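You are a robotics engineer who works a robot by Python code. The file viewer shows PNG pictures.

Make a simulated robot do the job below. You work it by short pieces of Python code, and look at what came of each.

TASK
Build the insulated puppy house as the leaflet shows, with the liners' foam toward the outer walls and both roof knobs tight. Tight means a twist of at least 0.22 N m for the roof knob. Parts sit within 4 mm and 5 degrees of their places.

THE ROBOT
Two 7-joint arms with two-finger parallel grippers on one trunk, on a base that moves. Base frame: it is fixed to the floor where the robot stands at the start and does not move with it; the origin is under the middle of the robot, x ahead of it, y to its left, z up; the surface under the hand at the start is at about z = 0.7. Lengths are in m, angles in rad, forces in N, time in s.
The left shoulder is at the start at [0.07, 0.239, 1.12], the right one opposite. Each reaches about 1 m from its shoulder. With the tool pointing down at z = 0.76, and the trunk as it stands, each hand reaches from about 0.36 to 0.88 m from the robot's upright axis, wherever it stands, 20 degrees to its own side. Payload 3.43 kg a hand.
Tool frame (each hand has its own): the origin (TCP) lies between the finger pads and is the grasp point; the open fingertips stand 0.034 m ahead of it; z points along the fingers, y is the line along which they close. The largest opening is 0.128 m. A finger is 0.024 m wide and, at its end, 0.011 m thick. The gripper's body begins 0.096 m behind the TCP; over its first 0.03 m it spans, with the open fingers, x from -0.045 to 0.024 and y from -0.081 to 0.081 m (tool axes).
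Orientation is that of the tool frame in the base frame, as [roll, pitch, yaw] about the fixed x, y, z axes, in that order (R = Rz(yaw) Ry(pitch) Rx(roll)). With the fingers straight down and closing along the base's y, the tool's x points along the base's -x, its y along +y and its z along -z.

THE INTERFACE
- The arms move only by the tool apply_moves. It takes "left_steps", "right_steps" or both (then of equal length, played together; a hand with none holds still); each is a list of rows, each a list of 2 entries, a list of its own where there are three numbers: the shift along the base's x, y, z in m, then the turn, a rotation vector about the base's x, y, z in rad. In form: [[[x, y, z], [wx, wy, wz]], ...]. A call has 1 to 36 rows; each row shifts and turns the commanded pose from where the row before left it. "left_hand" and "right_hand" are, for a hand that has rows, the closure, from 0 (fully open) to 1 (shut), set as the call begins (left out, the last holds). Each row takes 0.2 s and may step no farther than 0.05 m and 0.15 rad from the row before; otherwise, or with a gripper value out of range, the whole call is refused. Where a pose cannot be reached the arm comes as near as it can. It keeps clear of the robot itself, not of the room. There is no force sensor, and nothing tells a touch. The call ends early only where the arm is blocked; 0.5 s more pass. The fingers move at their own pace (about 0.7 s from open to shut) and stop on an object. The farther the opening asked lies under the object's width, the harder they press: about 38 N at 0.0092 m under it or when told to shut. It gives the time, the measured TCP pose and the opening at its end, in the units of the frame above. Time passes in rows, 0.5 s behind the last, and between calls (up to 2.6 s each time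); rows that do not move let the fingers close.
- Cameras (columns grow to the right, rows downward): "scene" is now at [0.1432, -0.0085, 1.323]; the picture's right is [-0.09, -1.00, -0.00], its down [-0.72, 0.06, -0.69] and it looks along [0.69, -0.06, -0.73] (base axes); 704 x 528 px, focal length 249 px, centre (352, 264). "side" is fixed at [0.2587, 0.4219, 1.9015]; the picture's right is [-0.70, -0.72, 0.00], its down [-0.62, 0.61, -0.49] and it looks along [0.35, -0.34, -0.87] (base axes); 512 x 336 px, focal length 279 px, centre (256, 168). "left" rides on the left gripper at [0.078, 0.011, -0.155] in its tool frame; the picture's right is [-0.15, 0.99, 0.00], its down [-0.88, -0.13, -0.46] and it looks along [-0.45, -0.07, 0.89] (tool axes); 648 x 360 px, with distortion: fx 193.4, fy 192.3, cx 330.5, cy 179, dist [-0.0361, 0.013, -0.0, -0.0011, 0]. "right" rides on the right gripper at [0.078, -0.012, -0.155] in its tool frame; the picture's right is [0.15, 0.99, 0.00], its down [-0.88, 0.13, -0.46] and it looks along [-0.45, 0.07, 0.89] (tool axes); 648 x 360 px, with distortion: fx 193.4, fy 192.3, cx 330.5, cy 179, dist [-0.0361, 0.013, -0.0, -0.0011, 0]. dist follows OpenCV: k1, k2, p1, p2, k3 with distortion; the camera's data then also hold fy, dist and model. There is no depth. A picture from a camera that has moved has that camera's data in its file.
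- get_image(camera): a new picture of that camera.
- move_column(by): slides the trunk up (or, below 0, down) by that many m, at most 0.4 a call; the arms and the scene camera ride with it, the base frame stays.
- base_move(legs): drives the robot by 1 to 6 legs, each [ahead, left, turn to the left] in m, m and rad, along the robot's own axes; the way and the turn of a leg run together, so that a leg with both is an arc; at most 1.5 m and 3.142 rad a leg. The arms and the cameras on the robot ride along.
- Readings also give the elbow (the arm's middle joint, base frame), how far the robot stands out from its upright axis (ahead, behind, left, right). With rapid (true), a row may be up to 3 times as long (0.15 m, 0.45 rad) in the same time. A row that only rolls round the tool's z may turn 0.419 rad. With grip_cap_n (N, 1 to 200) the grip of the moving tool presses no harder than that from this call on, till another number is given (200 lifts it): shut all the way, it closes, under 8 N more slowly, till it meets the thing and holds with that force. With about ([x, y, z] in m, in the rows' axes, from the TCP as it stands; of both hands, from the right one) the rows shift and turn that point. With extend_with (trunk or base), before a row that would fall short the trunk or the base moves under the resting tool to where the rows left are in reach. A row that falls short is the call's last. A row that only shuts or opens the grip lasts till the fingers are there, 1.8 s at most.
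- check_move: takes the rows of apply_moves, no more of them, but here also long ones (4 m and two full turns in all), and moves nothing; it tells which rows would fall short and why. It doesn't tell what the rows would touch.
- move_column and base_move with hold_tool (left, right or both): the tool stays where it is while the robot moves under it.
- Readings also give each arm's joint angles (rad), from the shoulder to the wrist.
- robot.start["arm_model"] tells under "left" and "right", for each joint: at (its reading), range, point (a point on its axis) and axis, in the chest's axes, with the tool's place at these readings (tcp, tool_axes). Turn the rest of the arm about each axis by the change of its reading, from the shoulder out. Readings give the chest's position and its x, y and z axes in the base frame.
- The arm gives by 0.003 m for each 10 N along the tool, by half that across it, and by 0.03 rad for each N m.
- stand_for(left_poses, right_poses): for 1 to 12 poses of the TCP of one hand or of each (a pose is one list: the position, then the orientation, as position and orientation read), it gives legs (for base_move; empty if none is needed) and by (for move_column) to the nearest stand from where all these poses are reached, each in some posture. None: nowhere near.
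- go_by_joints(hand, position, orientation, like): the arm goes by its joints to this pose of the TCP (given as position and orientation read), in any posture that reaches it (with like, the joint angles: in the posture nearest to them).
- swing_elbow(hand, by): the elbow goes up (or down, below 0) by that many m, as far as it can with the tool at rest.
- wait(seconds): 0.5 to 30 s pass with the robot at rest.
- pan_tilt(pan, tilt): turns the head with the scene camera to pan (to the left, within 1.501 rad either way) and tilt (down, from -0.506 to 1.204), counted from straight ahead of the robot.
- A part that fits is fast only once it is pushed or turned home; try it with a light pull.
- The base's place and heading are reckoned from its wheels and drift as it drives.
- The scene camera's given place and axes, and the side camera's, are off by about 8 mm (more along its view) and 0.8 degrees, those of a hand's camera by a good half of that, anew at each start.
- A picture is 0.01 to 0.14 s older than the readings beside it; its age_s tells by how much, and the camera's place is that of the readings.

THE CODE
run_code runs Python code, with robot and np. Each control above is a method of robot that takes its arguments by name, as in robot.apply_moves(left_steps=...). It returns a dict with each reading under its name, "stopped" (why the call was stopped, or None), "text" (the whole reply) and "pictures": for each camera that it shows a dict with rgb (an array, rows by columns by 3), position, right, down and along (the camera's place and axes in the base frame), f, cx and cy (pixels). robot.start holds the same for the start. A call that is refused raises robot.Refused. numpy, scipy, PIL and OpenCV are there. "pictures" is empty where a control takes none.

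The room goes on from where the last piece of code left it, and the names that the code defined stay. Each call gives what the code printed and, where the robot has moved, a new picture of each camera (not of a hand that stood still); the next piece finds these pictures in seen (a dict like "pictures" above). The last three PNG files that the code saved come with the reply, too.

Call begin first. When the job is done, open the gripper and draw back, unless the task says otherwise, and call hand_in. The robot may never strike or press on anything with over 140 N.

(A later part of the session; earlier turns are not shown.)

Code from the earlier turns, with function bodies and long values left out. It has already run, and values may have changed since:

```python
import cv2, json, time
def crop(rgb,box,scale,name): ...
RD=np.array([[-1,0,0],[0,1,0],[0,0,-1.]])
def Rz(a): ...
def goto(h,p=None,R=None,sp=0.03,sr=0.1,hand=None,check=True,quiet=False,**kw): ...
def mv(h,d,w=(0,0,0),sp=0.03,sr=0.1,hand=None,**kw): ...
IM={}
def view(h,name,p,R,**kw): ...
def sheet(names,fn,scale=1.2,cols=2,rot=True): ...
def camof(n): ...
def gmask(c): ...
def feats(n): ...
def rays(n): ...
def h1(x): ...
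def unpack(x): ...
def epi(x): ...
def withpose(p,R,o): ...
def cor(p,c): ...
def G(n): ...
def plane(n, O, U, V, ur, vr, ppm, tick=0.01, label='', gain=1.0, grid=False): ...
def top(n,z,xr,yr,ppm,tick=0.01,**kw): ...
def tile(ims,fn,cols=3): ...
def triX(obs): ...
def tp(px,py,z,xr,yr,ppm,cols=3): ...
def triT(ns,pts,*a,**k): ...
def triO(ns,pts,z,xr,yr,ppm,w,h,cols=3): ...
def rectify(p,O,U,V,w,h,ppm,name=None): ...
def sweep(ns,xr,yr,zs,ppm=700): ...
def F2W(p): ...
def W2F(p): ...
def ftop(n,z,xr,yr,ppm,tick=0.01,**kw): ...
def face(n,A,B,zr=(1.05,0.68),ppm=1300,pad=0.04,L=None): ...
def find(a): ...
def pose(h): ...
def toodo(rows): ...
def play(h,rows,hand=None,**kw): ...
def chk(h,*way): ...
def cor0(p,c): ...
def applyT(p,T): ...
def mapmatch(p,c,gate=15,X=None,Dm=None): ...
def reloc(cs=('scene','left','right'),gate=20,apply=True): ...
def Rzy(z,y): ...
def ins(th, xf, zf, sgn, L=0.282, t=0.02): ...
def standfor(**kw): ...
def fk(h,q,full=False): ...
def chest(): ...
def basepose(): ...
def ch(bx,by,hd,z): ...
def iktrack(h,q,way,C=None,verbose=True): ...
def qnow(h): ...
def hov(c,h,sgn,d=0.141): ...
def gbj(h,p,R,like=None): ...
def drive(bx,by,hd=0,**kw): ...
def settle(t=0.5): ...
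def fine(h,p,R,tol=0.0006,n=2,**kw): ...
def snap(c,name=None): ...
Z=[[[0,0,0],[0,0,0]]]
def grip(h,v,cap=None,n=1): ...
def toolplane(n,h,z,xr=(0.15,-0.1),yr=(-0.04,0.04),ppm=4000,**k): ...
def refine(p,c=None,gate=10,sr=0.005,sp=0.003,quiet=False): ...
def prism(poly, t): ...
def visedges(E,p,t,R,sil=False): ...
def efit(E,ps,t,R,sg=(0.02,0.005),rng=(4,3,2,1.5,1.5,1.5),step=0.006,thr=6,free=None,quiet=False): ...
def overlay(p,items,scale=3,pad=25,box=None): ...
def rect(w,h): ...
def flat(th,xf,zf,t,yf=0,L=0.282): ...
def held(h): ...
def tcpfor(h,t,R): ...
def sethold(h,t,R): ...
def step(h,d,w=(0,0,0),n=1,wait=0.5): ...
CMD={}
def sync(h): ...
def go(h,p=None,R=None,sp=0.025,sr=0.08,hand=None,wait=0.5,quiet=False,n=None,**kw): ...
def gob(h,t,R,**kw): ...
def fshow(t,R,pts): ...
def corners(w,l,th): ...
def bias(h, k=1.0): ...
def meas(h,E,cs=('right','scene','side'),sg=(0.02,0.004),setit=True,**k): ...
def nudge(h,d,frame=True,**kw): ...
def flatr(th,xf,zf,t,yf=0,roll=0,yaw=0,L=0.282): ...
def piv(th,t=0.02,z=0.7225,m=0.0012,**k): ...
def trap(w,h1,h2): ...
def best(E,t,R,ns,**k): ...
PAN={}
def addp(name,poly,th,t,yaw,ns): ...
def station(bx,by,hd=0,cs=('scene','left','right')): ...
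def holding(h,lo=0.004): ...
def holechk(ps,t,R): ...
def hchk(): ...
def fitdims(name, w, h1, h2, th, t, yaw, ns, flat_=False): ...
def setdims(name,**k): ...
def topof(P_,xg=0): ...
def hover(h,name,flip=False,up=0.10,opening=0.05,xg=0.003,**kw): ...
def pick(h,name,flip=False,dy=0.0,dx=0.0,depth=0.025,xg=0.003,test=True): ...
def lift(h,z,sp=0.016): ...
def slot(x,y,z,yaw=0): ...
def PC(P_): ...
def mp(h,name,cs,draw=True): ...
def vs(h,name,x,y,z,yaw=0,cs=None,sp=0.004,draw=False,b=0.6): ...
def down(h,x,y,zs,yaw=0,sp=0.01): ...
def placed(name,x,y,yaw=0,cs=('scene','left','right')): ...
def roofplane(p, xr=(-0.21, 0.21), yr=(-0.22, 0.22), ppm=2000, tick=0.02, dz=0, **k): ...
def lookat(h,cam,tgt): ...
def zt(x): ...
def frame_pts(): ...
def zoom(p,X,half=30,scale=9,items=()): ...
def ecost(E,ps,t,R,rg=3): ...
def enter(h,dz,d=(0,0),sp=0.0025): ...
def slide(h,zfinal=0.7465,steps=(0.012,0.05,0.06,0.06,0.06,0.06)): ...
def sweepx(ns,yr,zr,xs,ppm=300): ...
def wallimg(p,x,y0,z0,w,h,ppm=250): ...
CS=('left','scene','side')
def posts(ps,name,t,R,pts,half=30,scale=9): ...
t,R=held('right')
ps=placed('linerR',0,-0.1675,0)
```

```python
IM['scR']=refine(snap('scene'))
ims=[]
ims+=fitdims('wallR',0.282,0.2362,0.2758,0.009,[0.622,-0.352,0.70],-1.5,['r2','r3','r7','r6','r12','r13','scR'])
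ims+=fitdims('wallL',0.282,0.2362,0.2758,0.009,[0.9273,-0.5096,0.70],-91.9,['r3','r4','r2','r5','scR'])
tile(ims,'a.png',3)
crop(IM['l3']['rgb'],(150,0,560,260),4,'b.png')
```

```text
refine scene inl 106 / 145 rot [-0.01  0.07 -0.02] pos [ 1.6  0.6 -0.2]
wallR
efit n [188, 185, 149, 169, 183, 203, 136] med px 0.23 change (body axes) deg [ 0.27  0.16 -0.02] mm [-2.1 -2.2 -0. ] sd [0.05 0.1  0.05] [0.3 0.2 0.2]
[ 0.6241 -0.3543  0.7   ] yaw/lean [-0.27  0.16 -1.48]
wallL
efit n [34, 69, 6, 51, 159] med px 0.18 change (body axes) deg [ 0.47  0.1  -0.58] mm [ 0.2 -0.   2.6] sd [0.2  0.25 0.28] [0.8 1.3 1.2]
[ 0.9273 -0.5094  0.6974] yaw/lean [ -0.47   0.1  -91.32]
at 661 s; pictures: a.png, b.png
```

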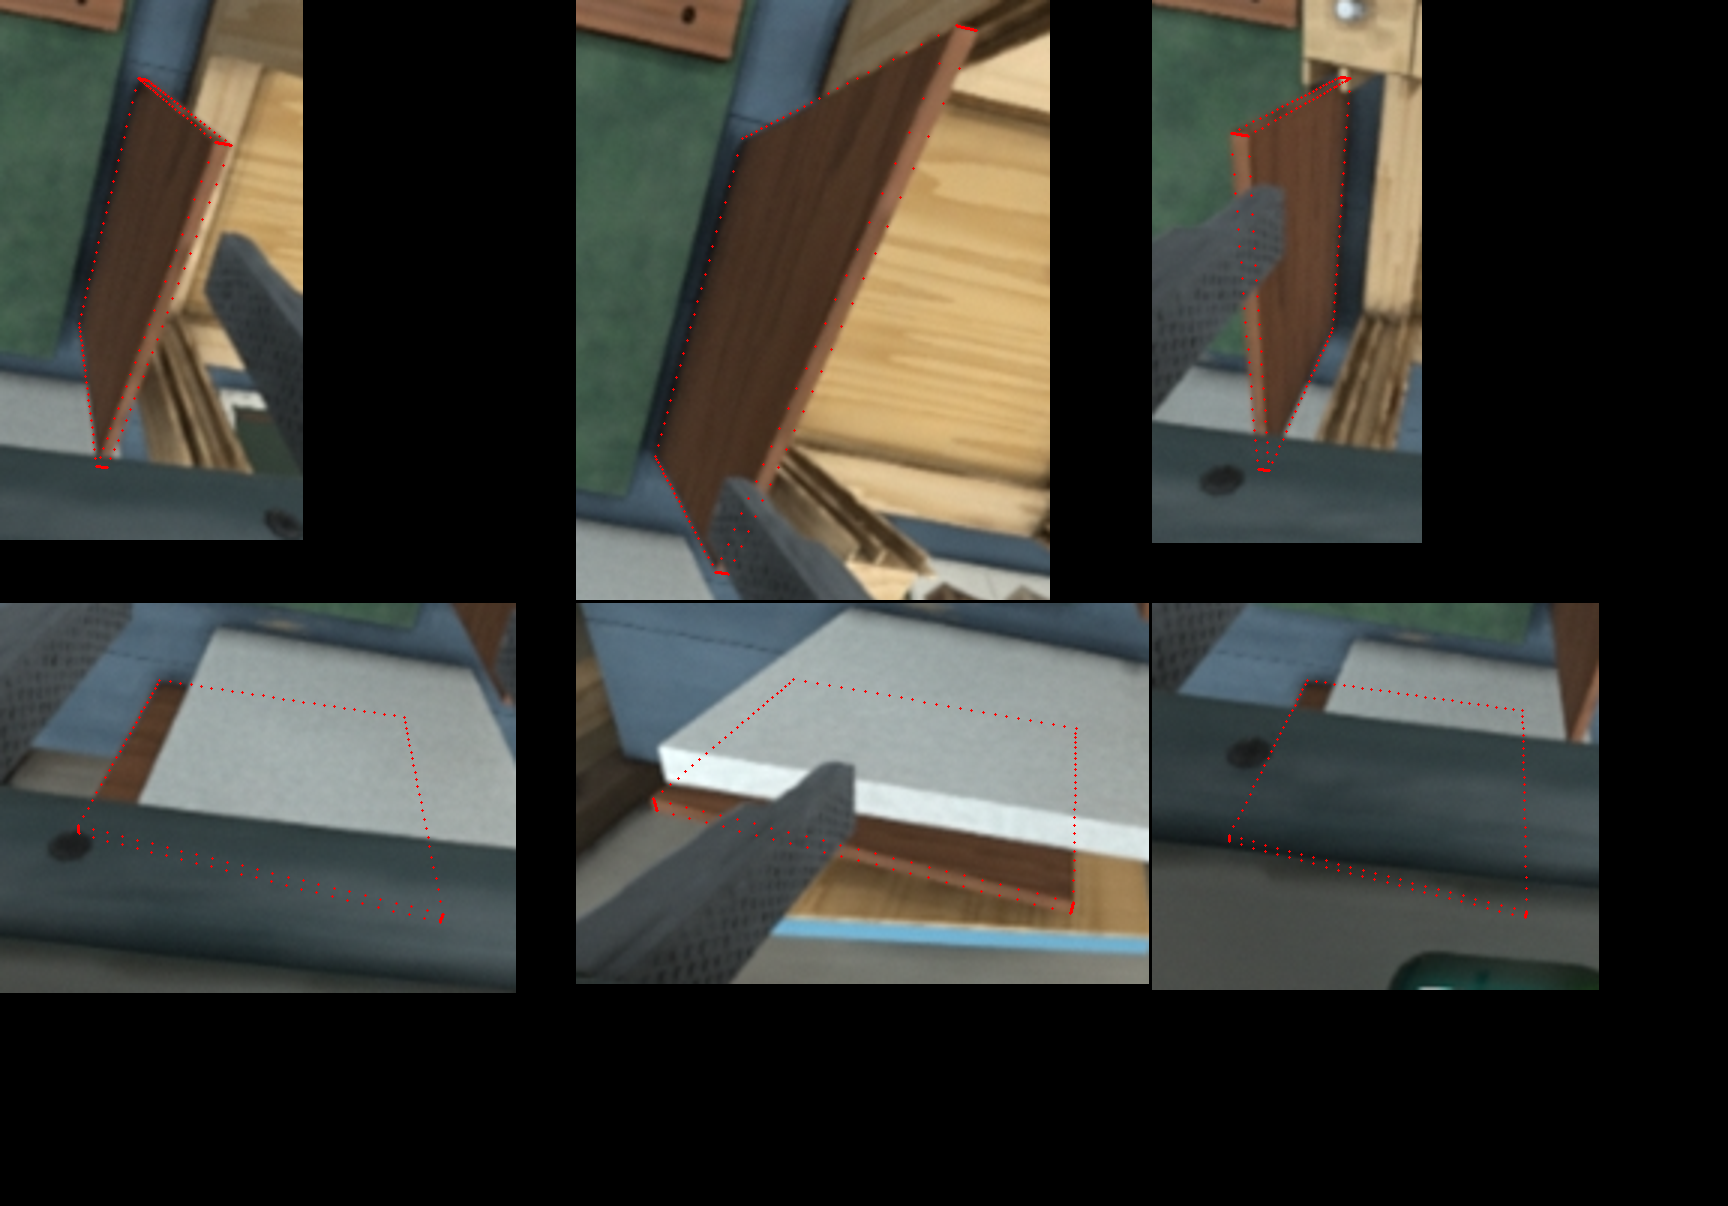

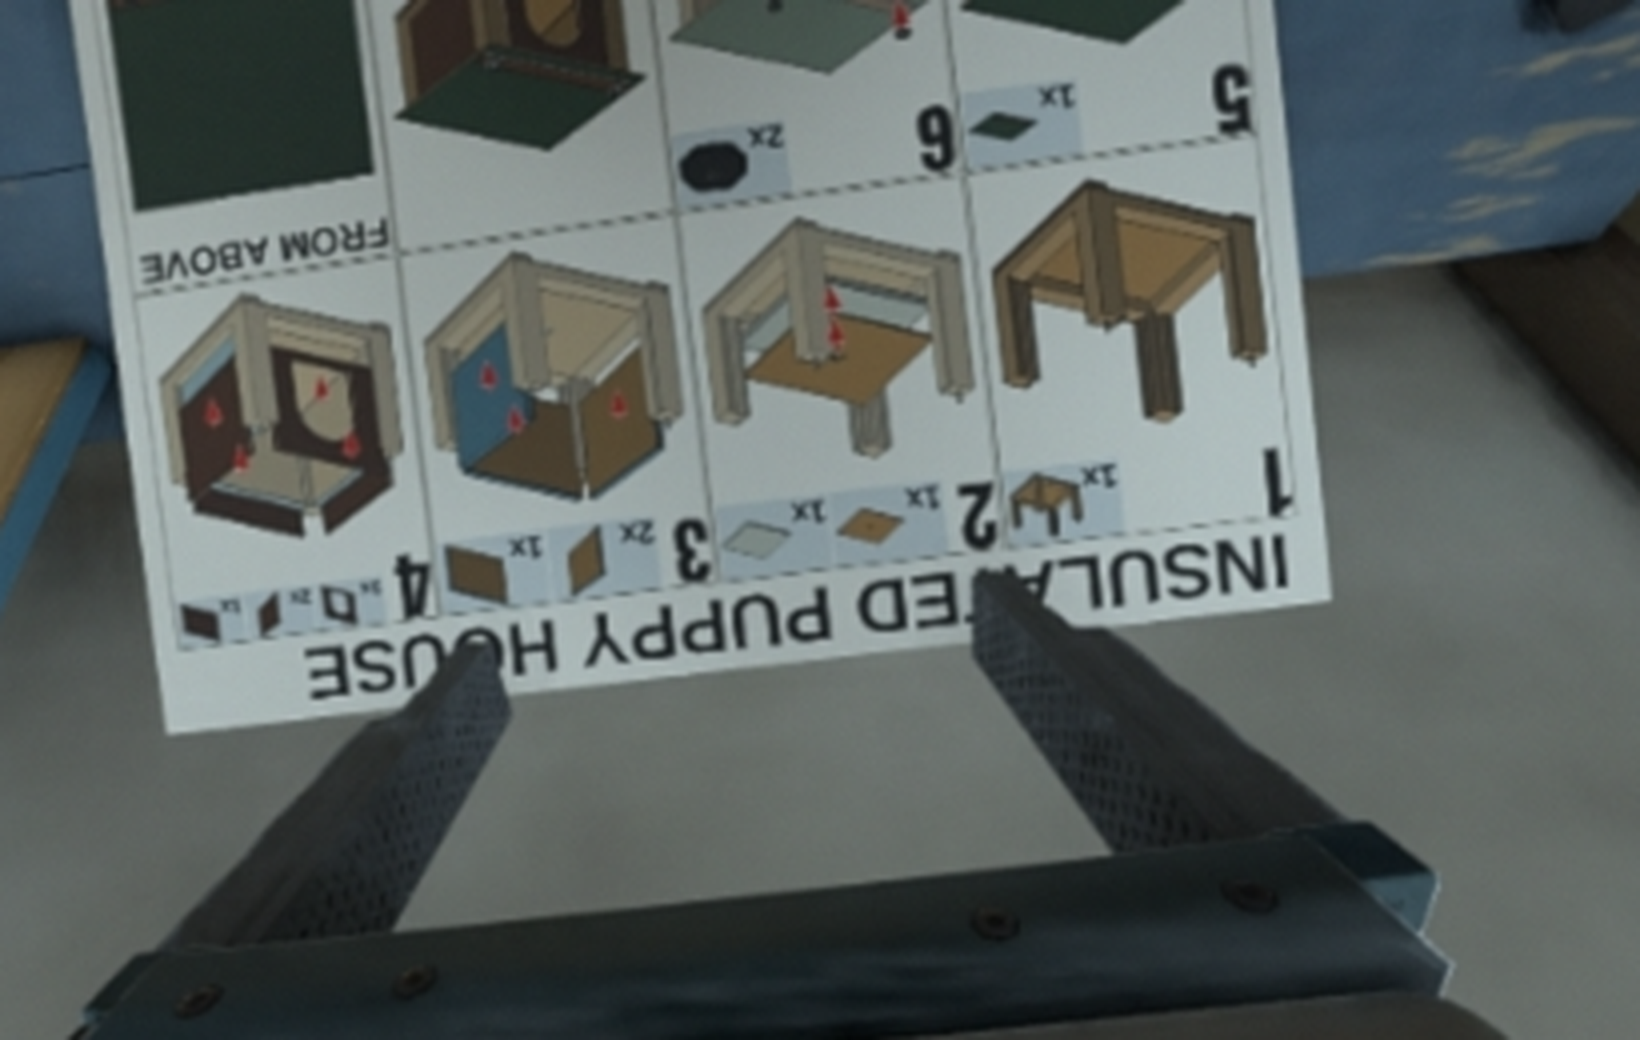

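```python
PAN['wallR']['R']=Rz(-1.48)@RD; PAN['wallR']['t']=np.array([0.6235,-0.3537,0.70])
p=hover('right','wallR',False,up=0.11,opening=0.036,sp=0.012)
```

```text
right at [ 0.6222 -0.3534  1.0668] err mm [1.7 0.2 0.4] deg [-0.21  0.01  0.03] w 0.0358 q [1.684, 0.513, -1.916, 2.238, 1.464, -1.283, 1.742] elb [0.6302, -0.6851, 1.4033]
at 665 s; pictures: scene, right, side, a.png
```

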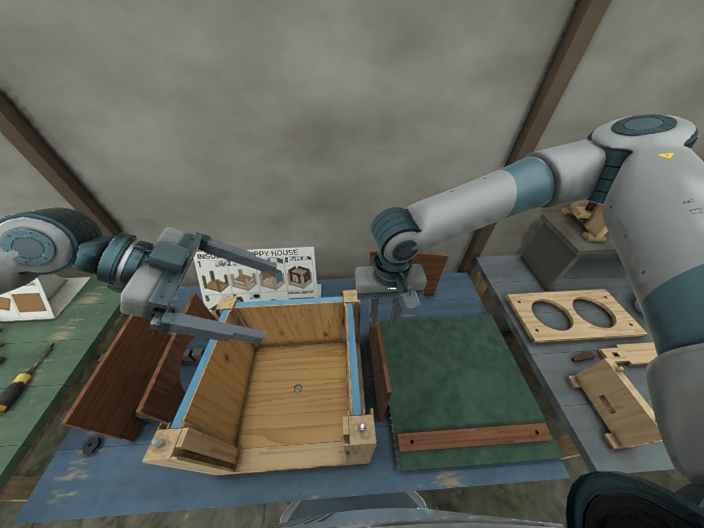

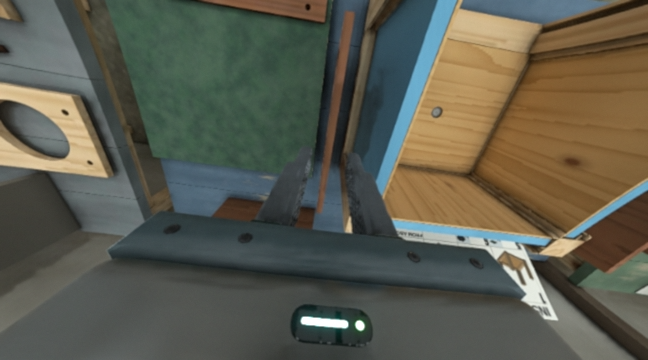

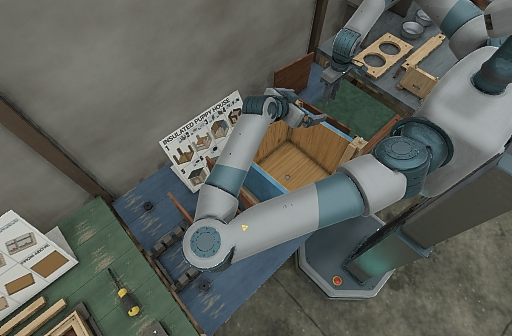

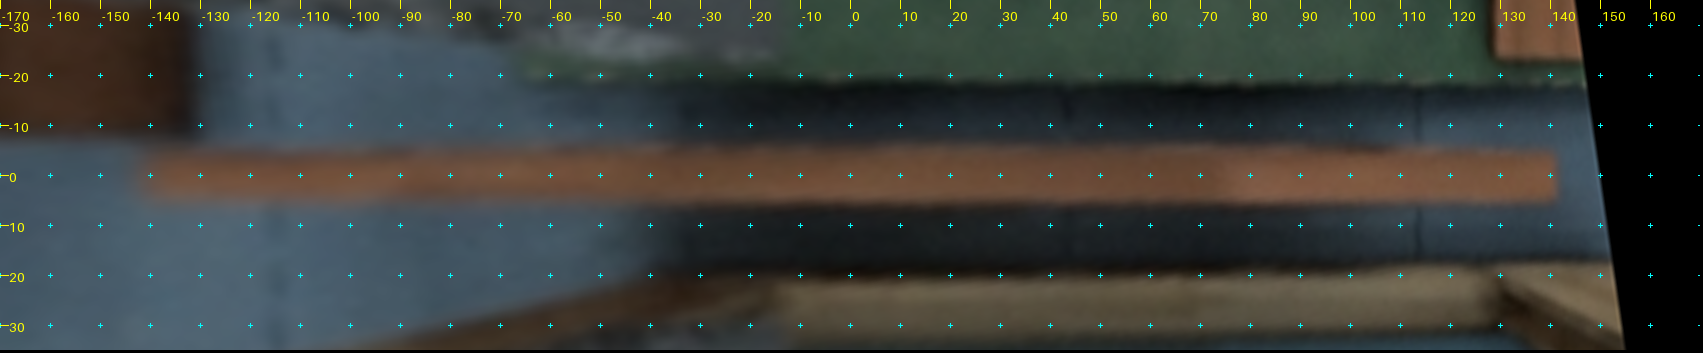

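```python
setdims('wallR',th=0.010)
g,Rt=pick('right','wallR',False,dy=0.0,dx=0.0,depth=0.02,xg=0.0035)
```

```text
right at [ 0.6196 -0.3539  0.9354] err mm [-0.4 -0.3 -1.1] deg [-0.21  0.01  0.03] w 0.0358 q [1.456, 0.473, -2.042, 2.112, 1.187, -1.189, 1.758] elb [0.6344, -0.6718, 1.3104]
right width 0.0199 [ 0.6194 -0.3542  0.9357]
right width 0.0096 [ 0.6196 -0.354   0.9359]
hold [ -4.3  -0.4 235.9] [ 0.21 -0.11  0.03]
at 673 s; pictures: scene, right, side
```

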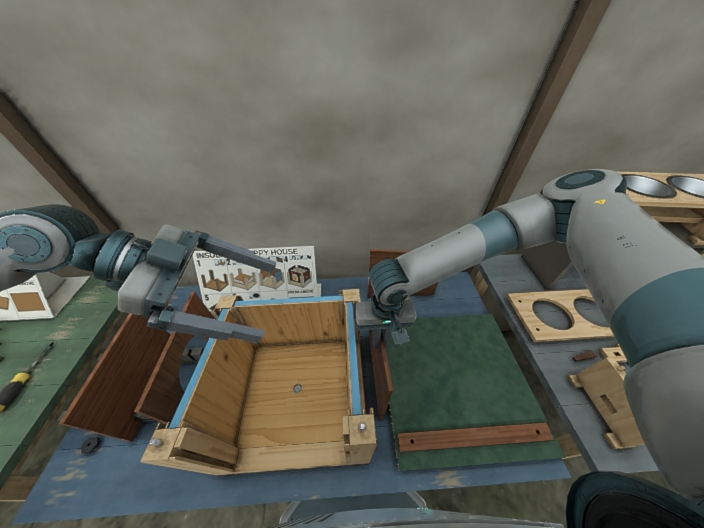

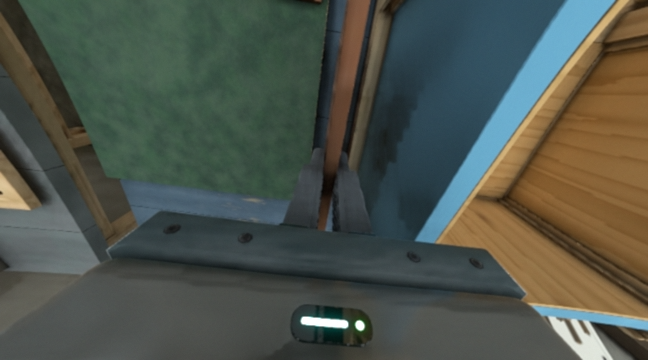

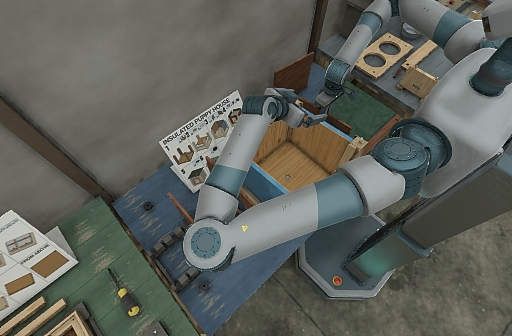

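```python
nudge('right',[0,0,-0.002],sp=0.002)
P_=PAN['wallR']
def wz(h,name,cs=('scene',)):
    ps=[snap(c) for c in cs]; t,R=held(h)
    t2,R2=efit(PAN[name]['E'],ps,t,R,sg=(0.002,0.01,0.002,0.001,0.002,0.01),rng=(4,3,2,1.5,1.2),quiet=True)
    return (t2-t)*1000,ps
ims=[];print(held('right')[0])
d0,ps=wz('right','wallR');print(np.round(d0,1));pr0=snap('right')
for cap in (12,7,5,4,3.3,2.7,2.2,1.8,1.4,1.0):
    r=play('right',Z*4,hand=1.0,grip_cap_n=cap)
    d,ps=wz('right','wallR'); pr=snap('right')
    a=pr['rgb'][5:140,320:385].astype(float);b=pr0['rgb'][5:140,320:385].astype(float)
    print(cap,'w',r['right_grip_width'],'d',np.round(d-d0,1),'tcp',np.round(pose('right')[0],4),'diff %.2f'%np.abs(a-b).mean())
    ims.append(cv2.resize(pr['rgb'][0:230,300:390],None,fx=2,fy=2))
    if d[2]-d0[2]<-3.5: break
tile(ims,'a.png',10)
```

```text
right at [ 0.6197 -0.3539  0.9435] err mm [-0.3 -0.3 -1. ] deg [0.21 0.11 0.03] w 0.0096 q [1.487, 0.475, -2.046, 2.129, 1.215, -1.182, 1.761] elb [0.6323, -0.6727, 1.3191]
[ 0.6236 -0.3536  0.7076]
[-0.1 -0.3  3.1]
12 w 0.0097 d [ 0.  -0.1 -0.3] tcp [ 0.6198 -0.354   0.9437] diff 2.06
7 w 0.0098 d [ 0.  -0.2 -0.5] tcp [ 0.6199 -0.354   0.9439] diff 4.50
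5 w 0.0098 d [-0.1 -0.3 -1.2] tcp [ 0.6199 -0.354   0.9439] diff 7.03
4 w 0.0097 d [-0.1 -0.  -6.8] tcp [ 0.62   -0.354   0.9442] diff 9.60
at 678 s; pictures: scene, side, a.png
```

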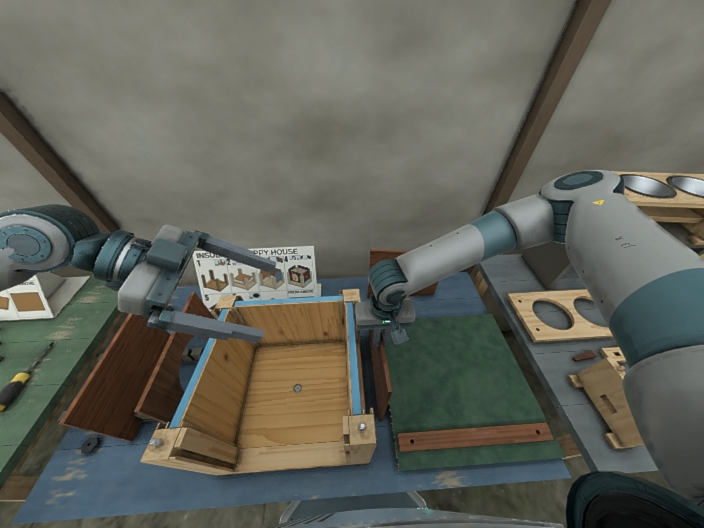

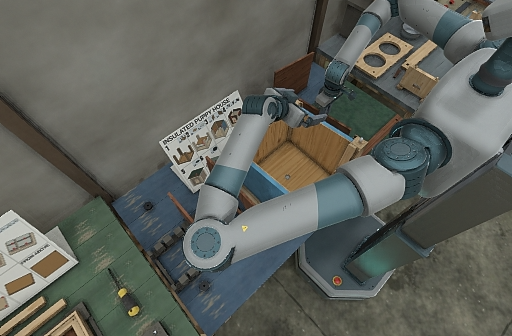

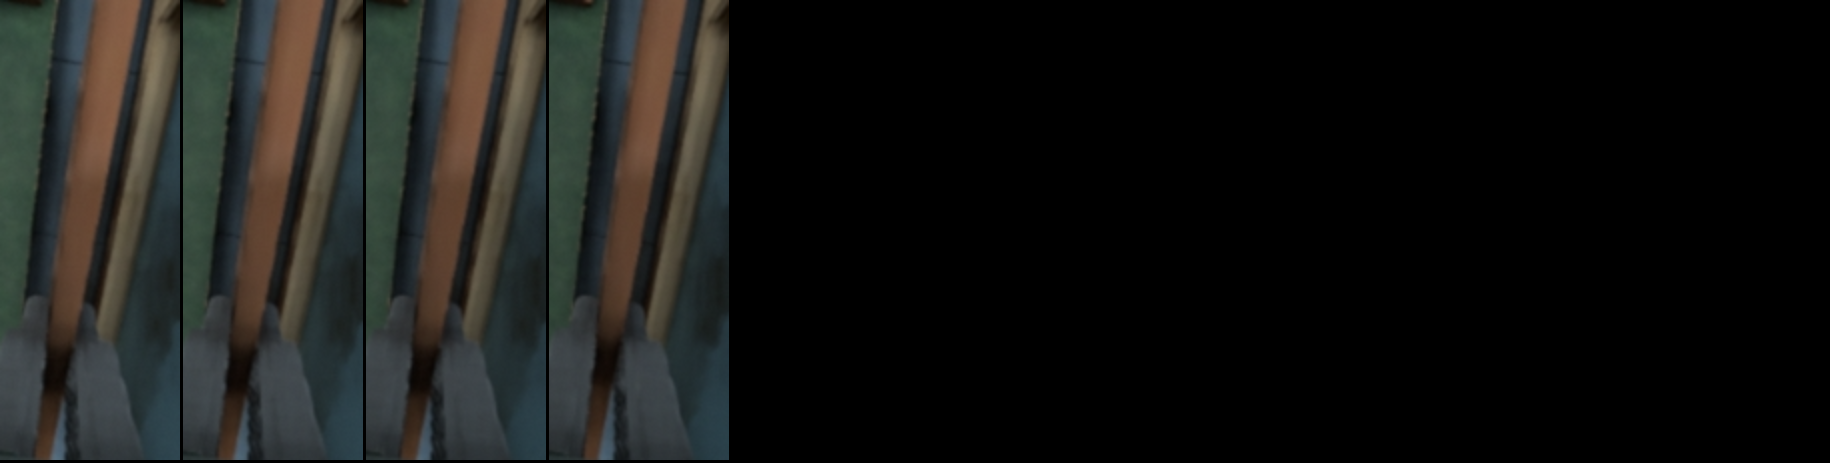

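```python
grip('right',1.0,cap=200,n=4); holding('right')
sethold('right',P_['t'],P_['R'])
go('right',CMD['right'][0]+[0,0,0.01],sp=0.004,quiet=True);holding('right')
lift('right',1.32)
gob('right',*slot(0.003,-0.189,1.075,0),sp=0.012); holding('right')
t,R,ps=mp('right','wallR',CS)
```

```text
right width 0.0097 [ 0.6208 -0.3528  0.9459]
hold [ -4.2  -1.7 245.9] [ 0.21 -0.34  0.03]
right at [ 0.5794 -0.2955  1.3201] err mm [ 1.5  0.4 -0.8] deg [ 0.23  0.11 -0.1 ] w 0.0097 q [2.11, 0.415, -1.593, 2.166, 2.096, -1.452, 1.738] elb [0.5929, -0.6454, 1.5793]
refine: few 4
refine scene inl 109 / 146 rot [ 0.02  0.03 -0.02] pos [ 1.1  0.3 -0.5]
efit n [52, 139, 215] med px 0.21 change (body axes) deg [-0.3   0.06  0.01] mm [ 0.2  0.  -1.5] sd [0.07 0.12 0.09] [0.4 0.2 0.3]
hold [ -3.9  -1.7 244.4] [-0.09 -0.28  0.03]
botT [-137.3 -187.4 1076.1]
botS [ 144.7 -187.9 1075.3]
topT [-136.4 -190.  1351.9]
topS [ 145.5 -190.1 1311.5]
at 691 s; pictures: scene, right, side, a.png
```

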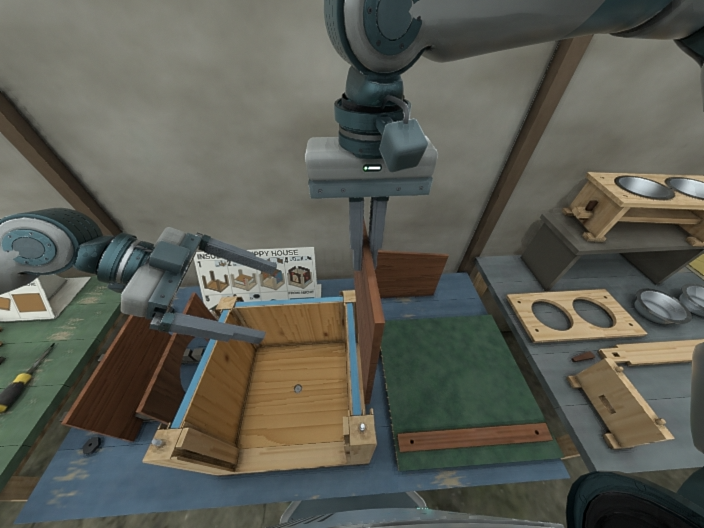

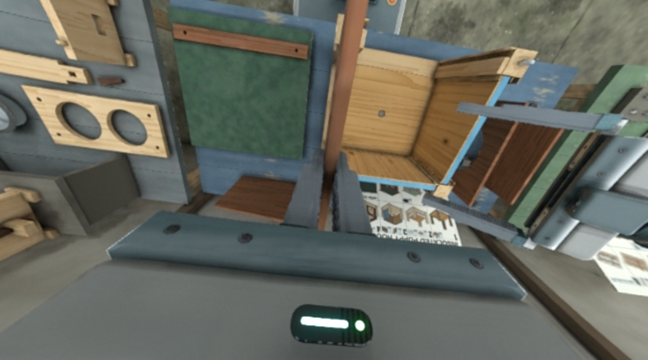

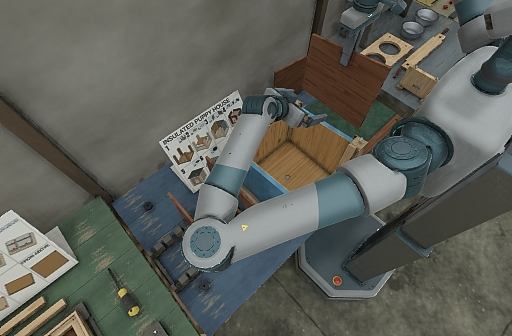

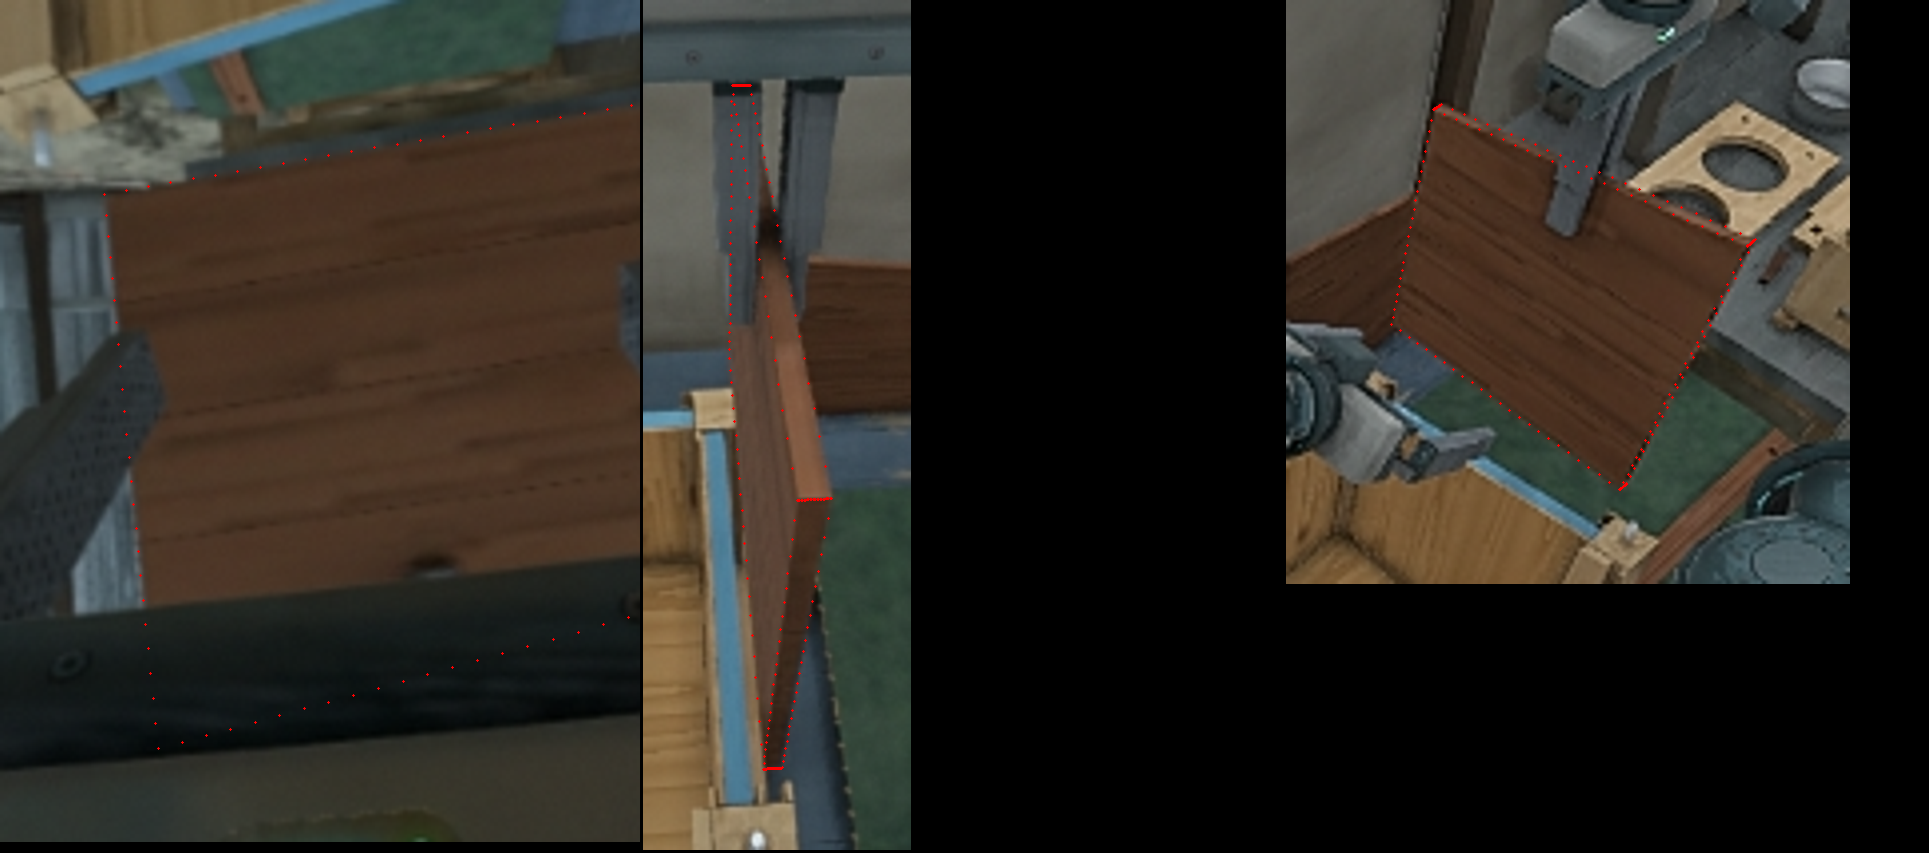

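```python
t,R,ps=vs('right','wallR',0.003,-0.189,1.034,sp=0.008)
t,R,ps=vs('right','wallR',0.003,-0.189,1.029)
posts(ps,'wallR',t,R,[(-0.14,-0.18,1.025),(0.14,-0.18,1.0)])
```

```text
right at [ 0.576  -0.2954  1.2785] err mm [-1.9 -0.7  0.1] deg [ 0.06  0.18 -0.16] w 0.0097 q [2.065, 0.398, -1.653, 2.215, 2.012, -1.396, 1.78] elb [0.605, -0.6414, 1.5576]
refine: few 3
refine scene inl 110 / 147 rot [ 0.02  0.06 -0.02] pos [ 1.6  0.4 -0.4]
efit n [78, 133, 218] med px 0.21 change (body axes) deg [ 0.13 -0.04  0.04] mm [-3.   0.5  0.7] sd [0.07 0.12 0.09] [0.4 0.3 0.3]
hold [ -7.   -1.2 245.1] [ 0.04 -0.32  0.07]
botT [-137.7 -188.6 1033.7]
botS [ 144.2 -189.6 1033. ]
topT [-137.1 -188.3 1309.5]
topS [ 144.8 -189.3 1269.2]
right at [ 0.575  -0.2946  1.2747] err mm [-0.1  1.1  0.6] deg [-0.07  0.14 -0.19] w 0.0097 q [2.058, 0.394, -1.658, 2.222, 2.002, -1.389, 1.787] elb [0.6061, -0.6388, 1.5575]
refine: few 3
refine scene inl 111 / 148 rot [ 0.01  0.03 -0.02] pos [ 1.   0.4 -0.6]
efit n [83, 128, 219] med px 0.19 change (body axes) deg [0.08 0.01 0.  ] mm [-0.  -0.5  0.9] sd [0.07 0.12 0.09] [0.4 0.3 0.3]
hold [ -7.   -1.6 246. ] [ 0.11 -0.3   0.07]
botT [-138.6 -188.2 1029.1]
botS [ 143.4 -189.2 1028.4]
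topT [-137.9 -187.5 1304.9]
topS [ 144.  -188.6 1264.6]
at 695 s; pictures: scene, right, side, a.png
```

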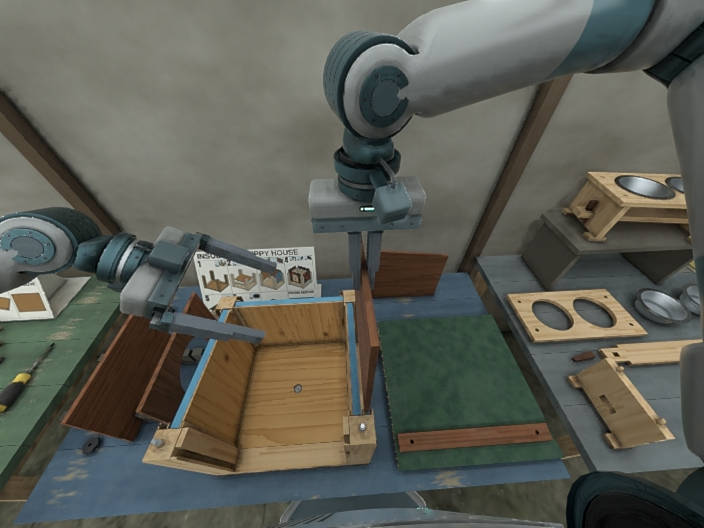

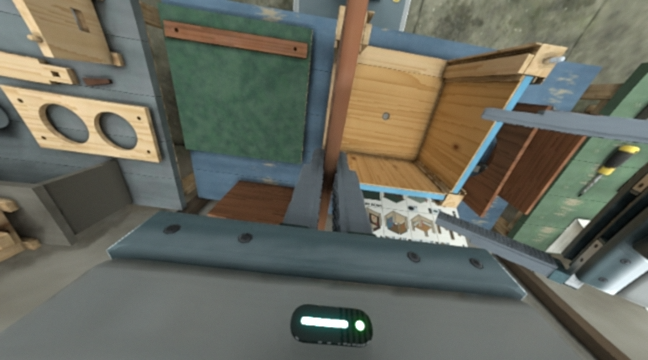

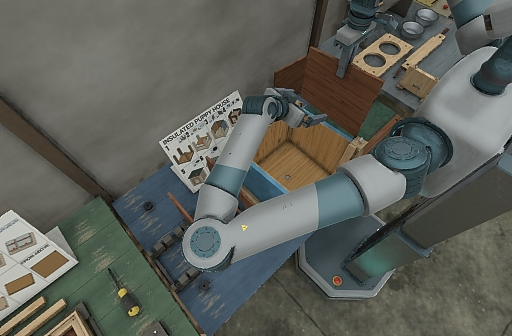

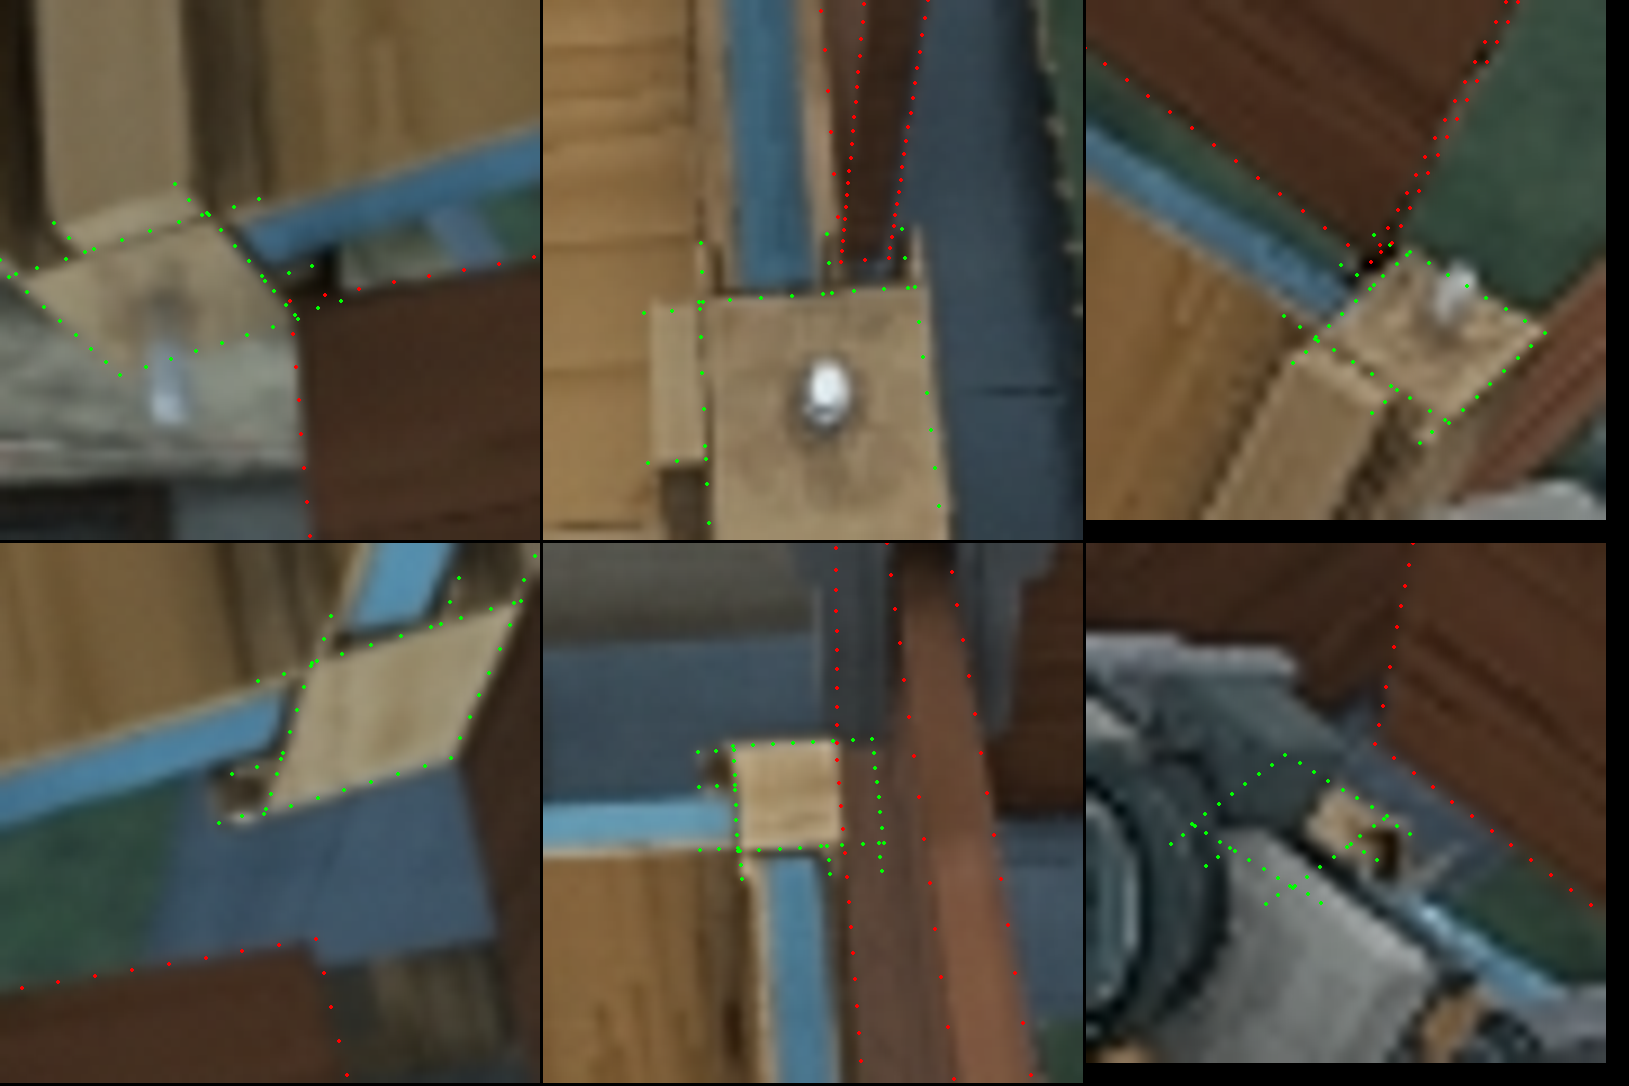

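```python
nudge('right',[0,-0.001,0],sp=0.002)
enter('right',0.013)
t,R,ps=mp('right','wallR',CS,False)
posts(ps,'wallR',t,R,[(-0.14,-0.18,1.025),(0.14,-0.18,0.995)])
```

```text
right at [ 0.575  -0.2951  1.2735] err mm [-0.   1.6 -0.6] deg [-0.07  0.14 -0.19] w 0.0097 q [2.059, 0.396, -1.656, 2.224, 2.004, -1.389, 1.789] elb [0.6055, -0.6396, 1.5554]
entered mm [  0.3  -1.  -13.1] of 13.0 turn deg [-0.01 -0.4   0.17]
refine: few 5
refine scene inl 114 / 154 rot [ 0.01  0.06 -0.01] pos [ 1.5  0.4 -0.4]
efit n [97, 128, 221] med px 0.20 change (body axes) deg [-0.1   0.06  0.01] mm [ 0.9  0.7 -0.5] sd [0.07 0.12 0.09] [0.4 0.3 0.2]
hold [ -6.1  -0.9 245.5] [ 0.01 -0.25  0.08]
botT [-137.4 -189.4 1014.5]
botS [ 144.6 -189.5 1015.4]
topT [-138.3 -189.1 1290.2]
topS [ 143.8 -189.3 1251.6]
at 699 s; pictures: scene, right, side, a.png
```

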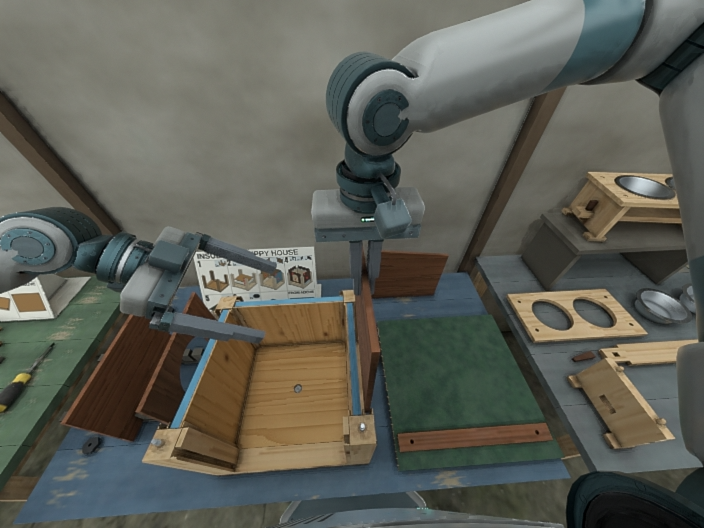

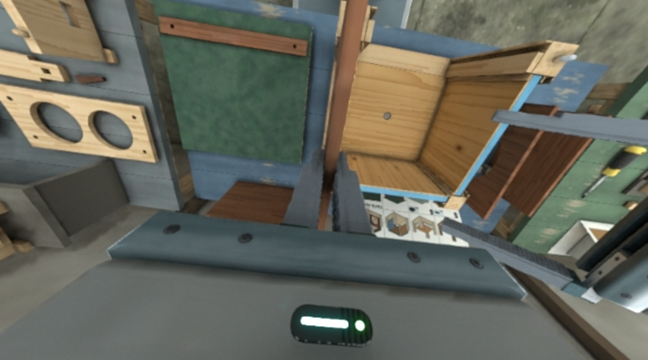

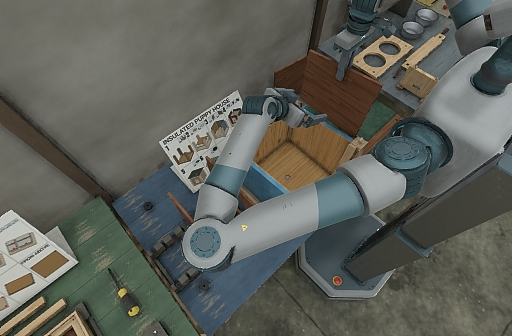

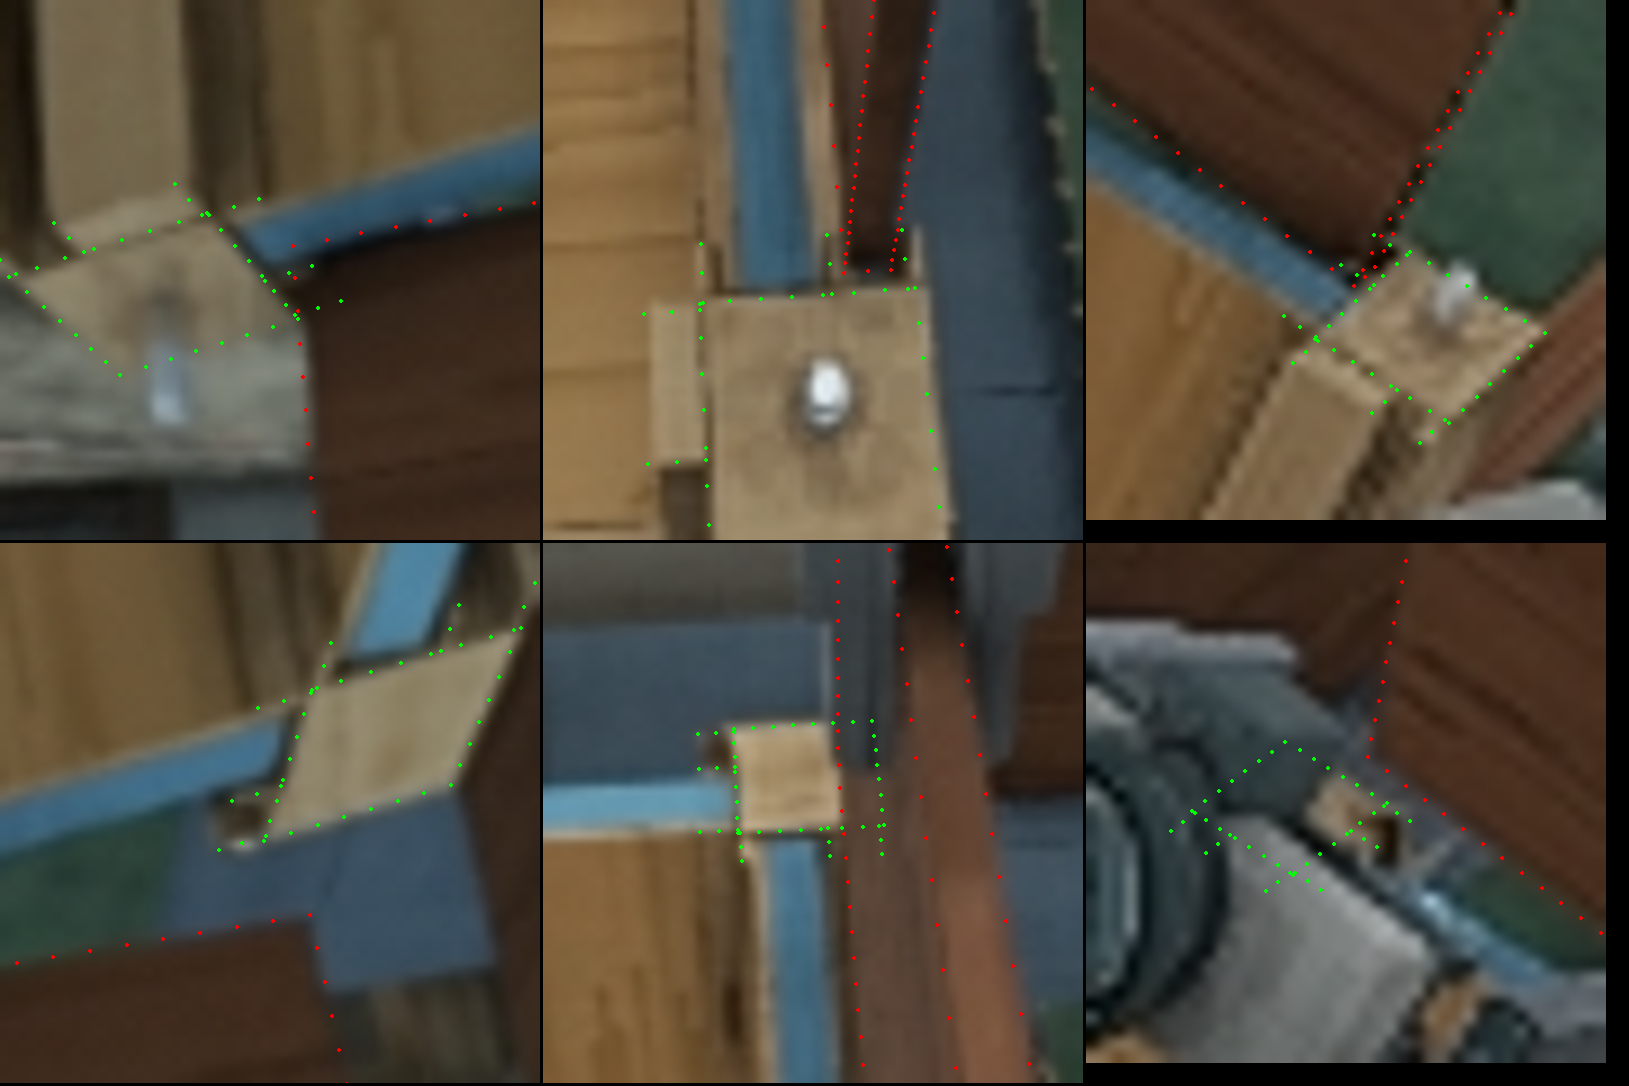

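```python
t,R,ps=vs('right','wallR',-0.0007,-0.1893,0.991,sp=0.003)
posts(ps,'wallR',t,R,[(-0.14,-0.18,1.025),(0.14,-0.18,0.985)])
```

```text
right at [ 0.5718 -0.295   1.2366] err mm [-0.1  1.   0.1] deg [ 0.01 -0.19 -0.09] w 0.0097 q [2.005, 0.384, -1.702, 2.271, 1.908, -1.346, 1.84] elb [0.6148, -0.6312, 1.5386]
refine: few 1
refine scene inl 112 / 146 rot [ 0.02  0.06 -0.01] pos [ 1.5  0.3 -0.4]
efit n [104, 119, 228] med px 0.23 change (body axes) deg [ 0.1  -0.16 -0.11] mm [-0.9 -1.3 -0.1] sd [0.08 0.12 0.11] [0.4 0.3 0.2]
hold [ -7.   -2.2 245.4] [ 0.12 -0.41 -0.03]
botT [-140.1 -189.6  990.3]
botS [ 141.9 -189.4  992.1]
topT [-141.8 -189.1 1266.1]
topS [ 140.4 -189.  1228.3]
at 702 s; pictures: scene, right, side, a.png
```

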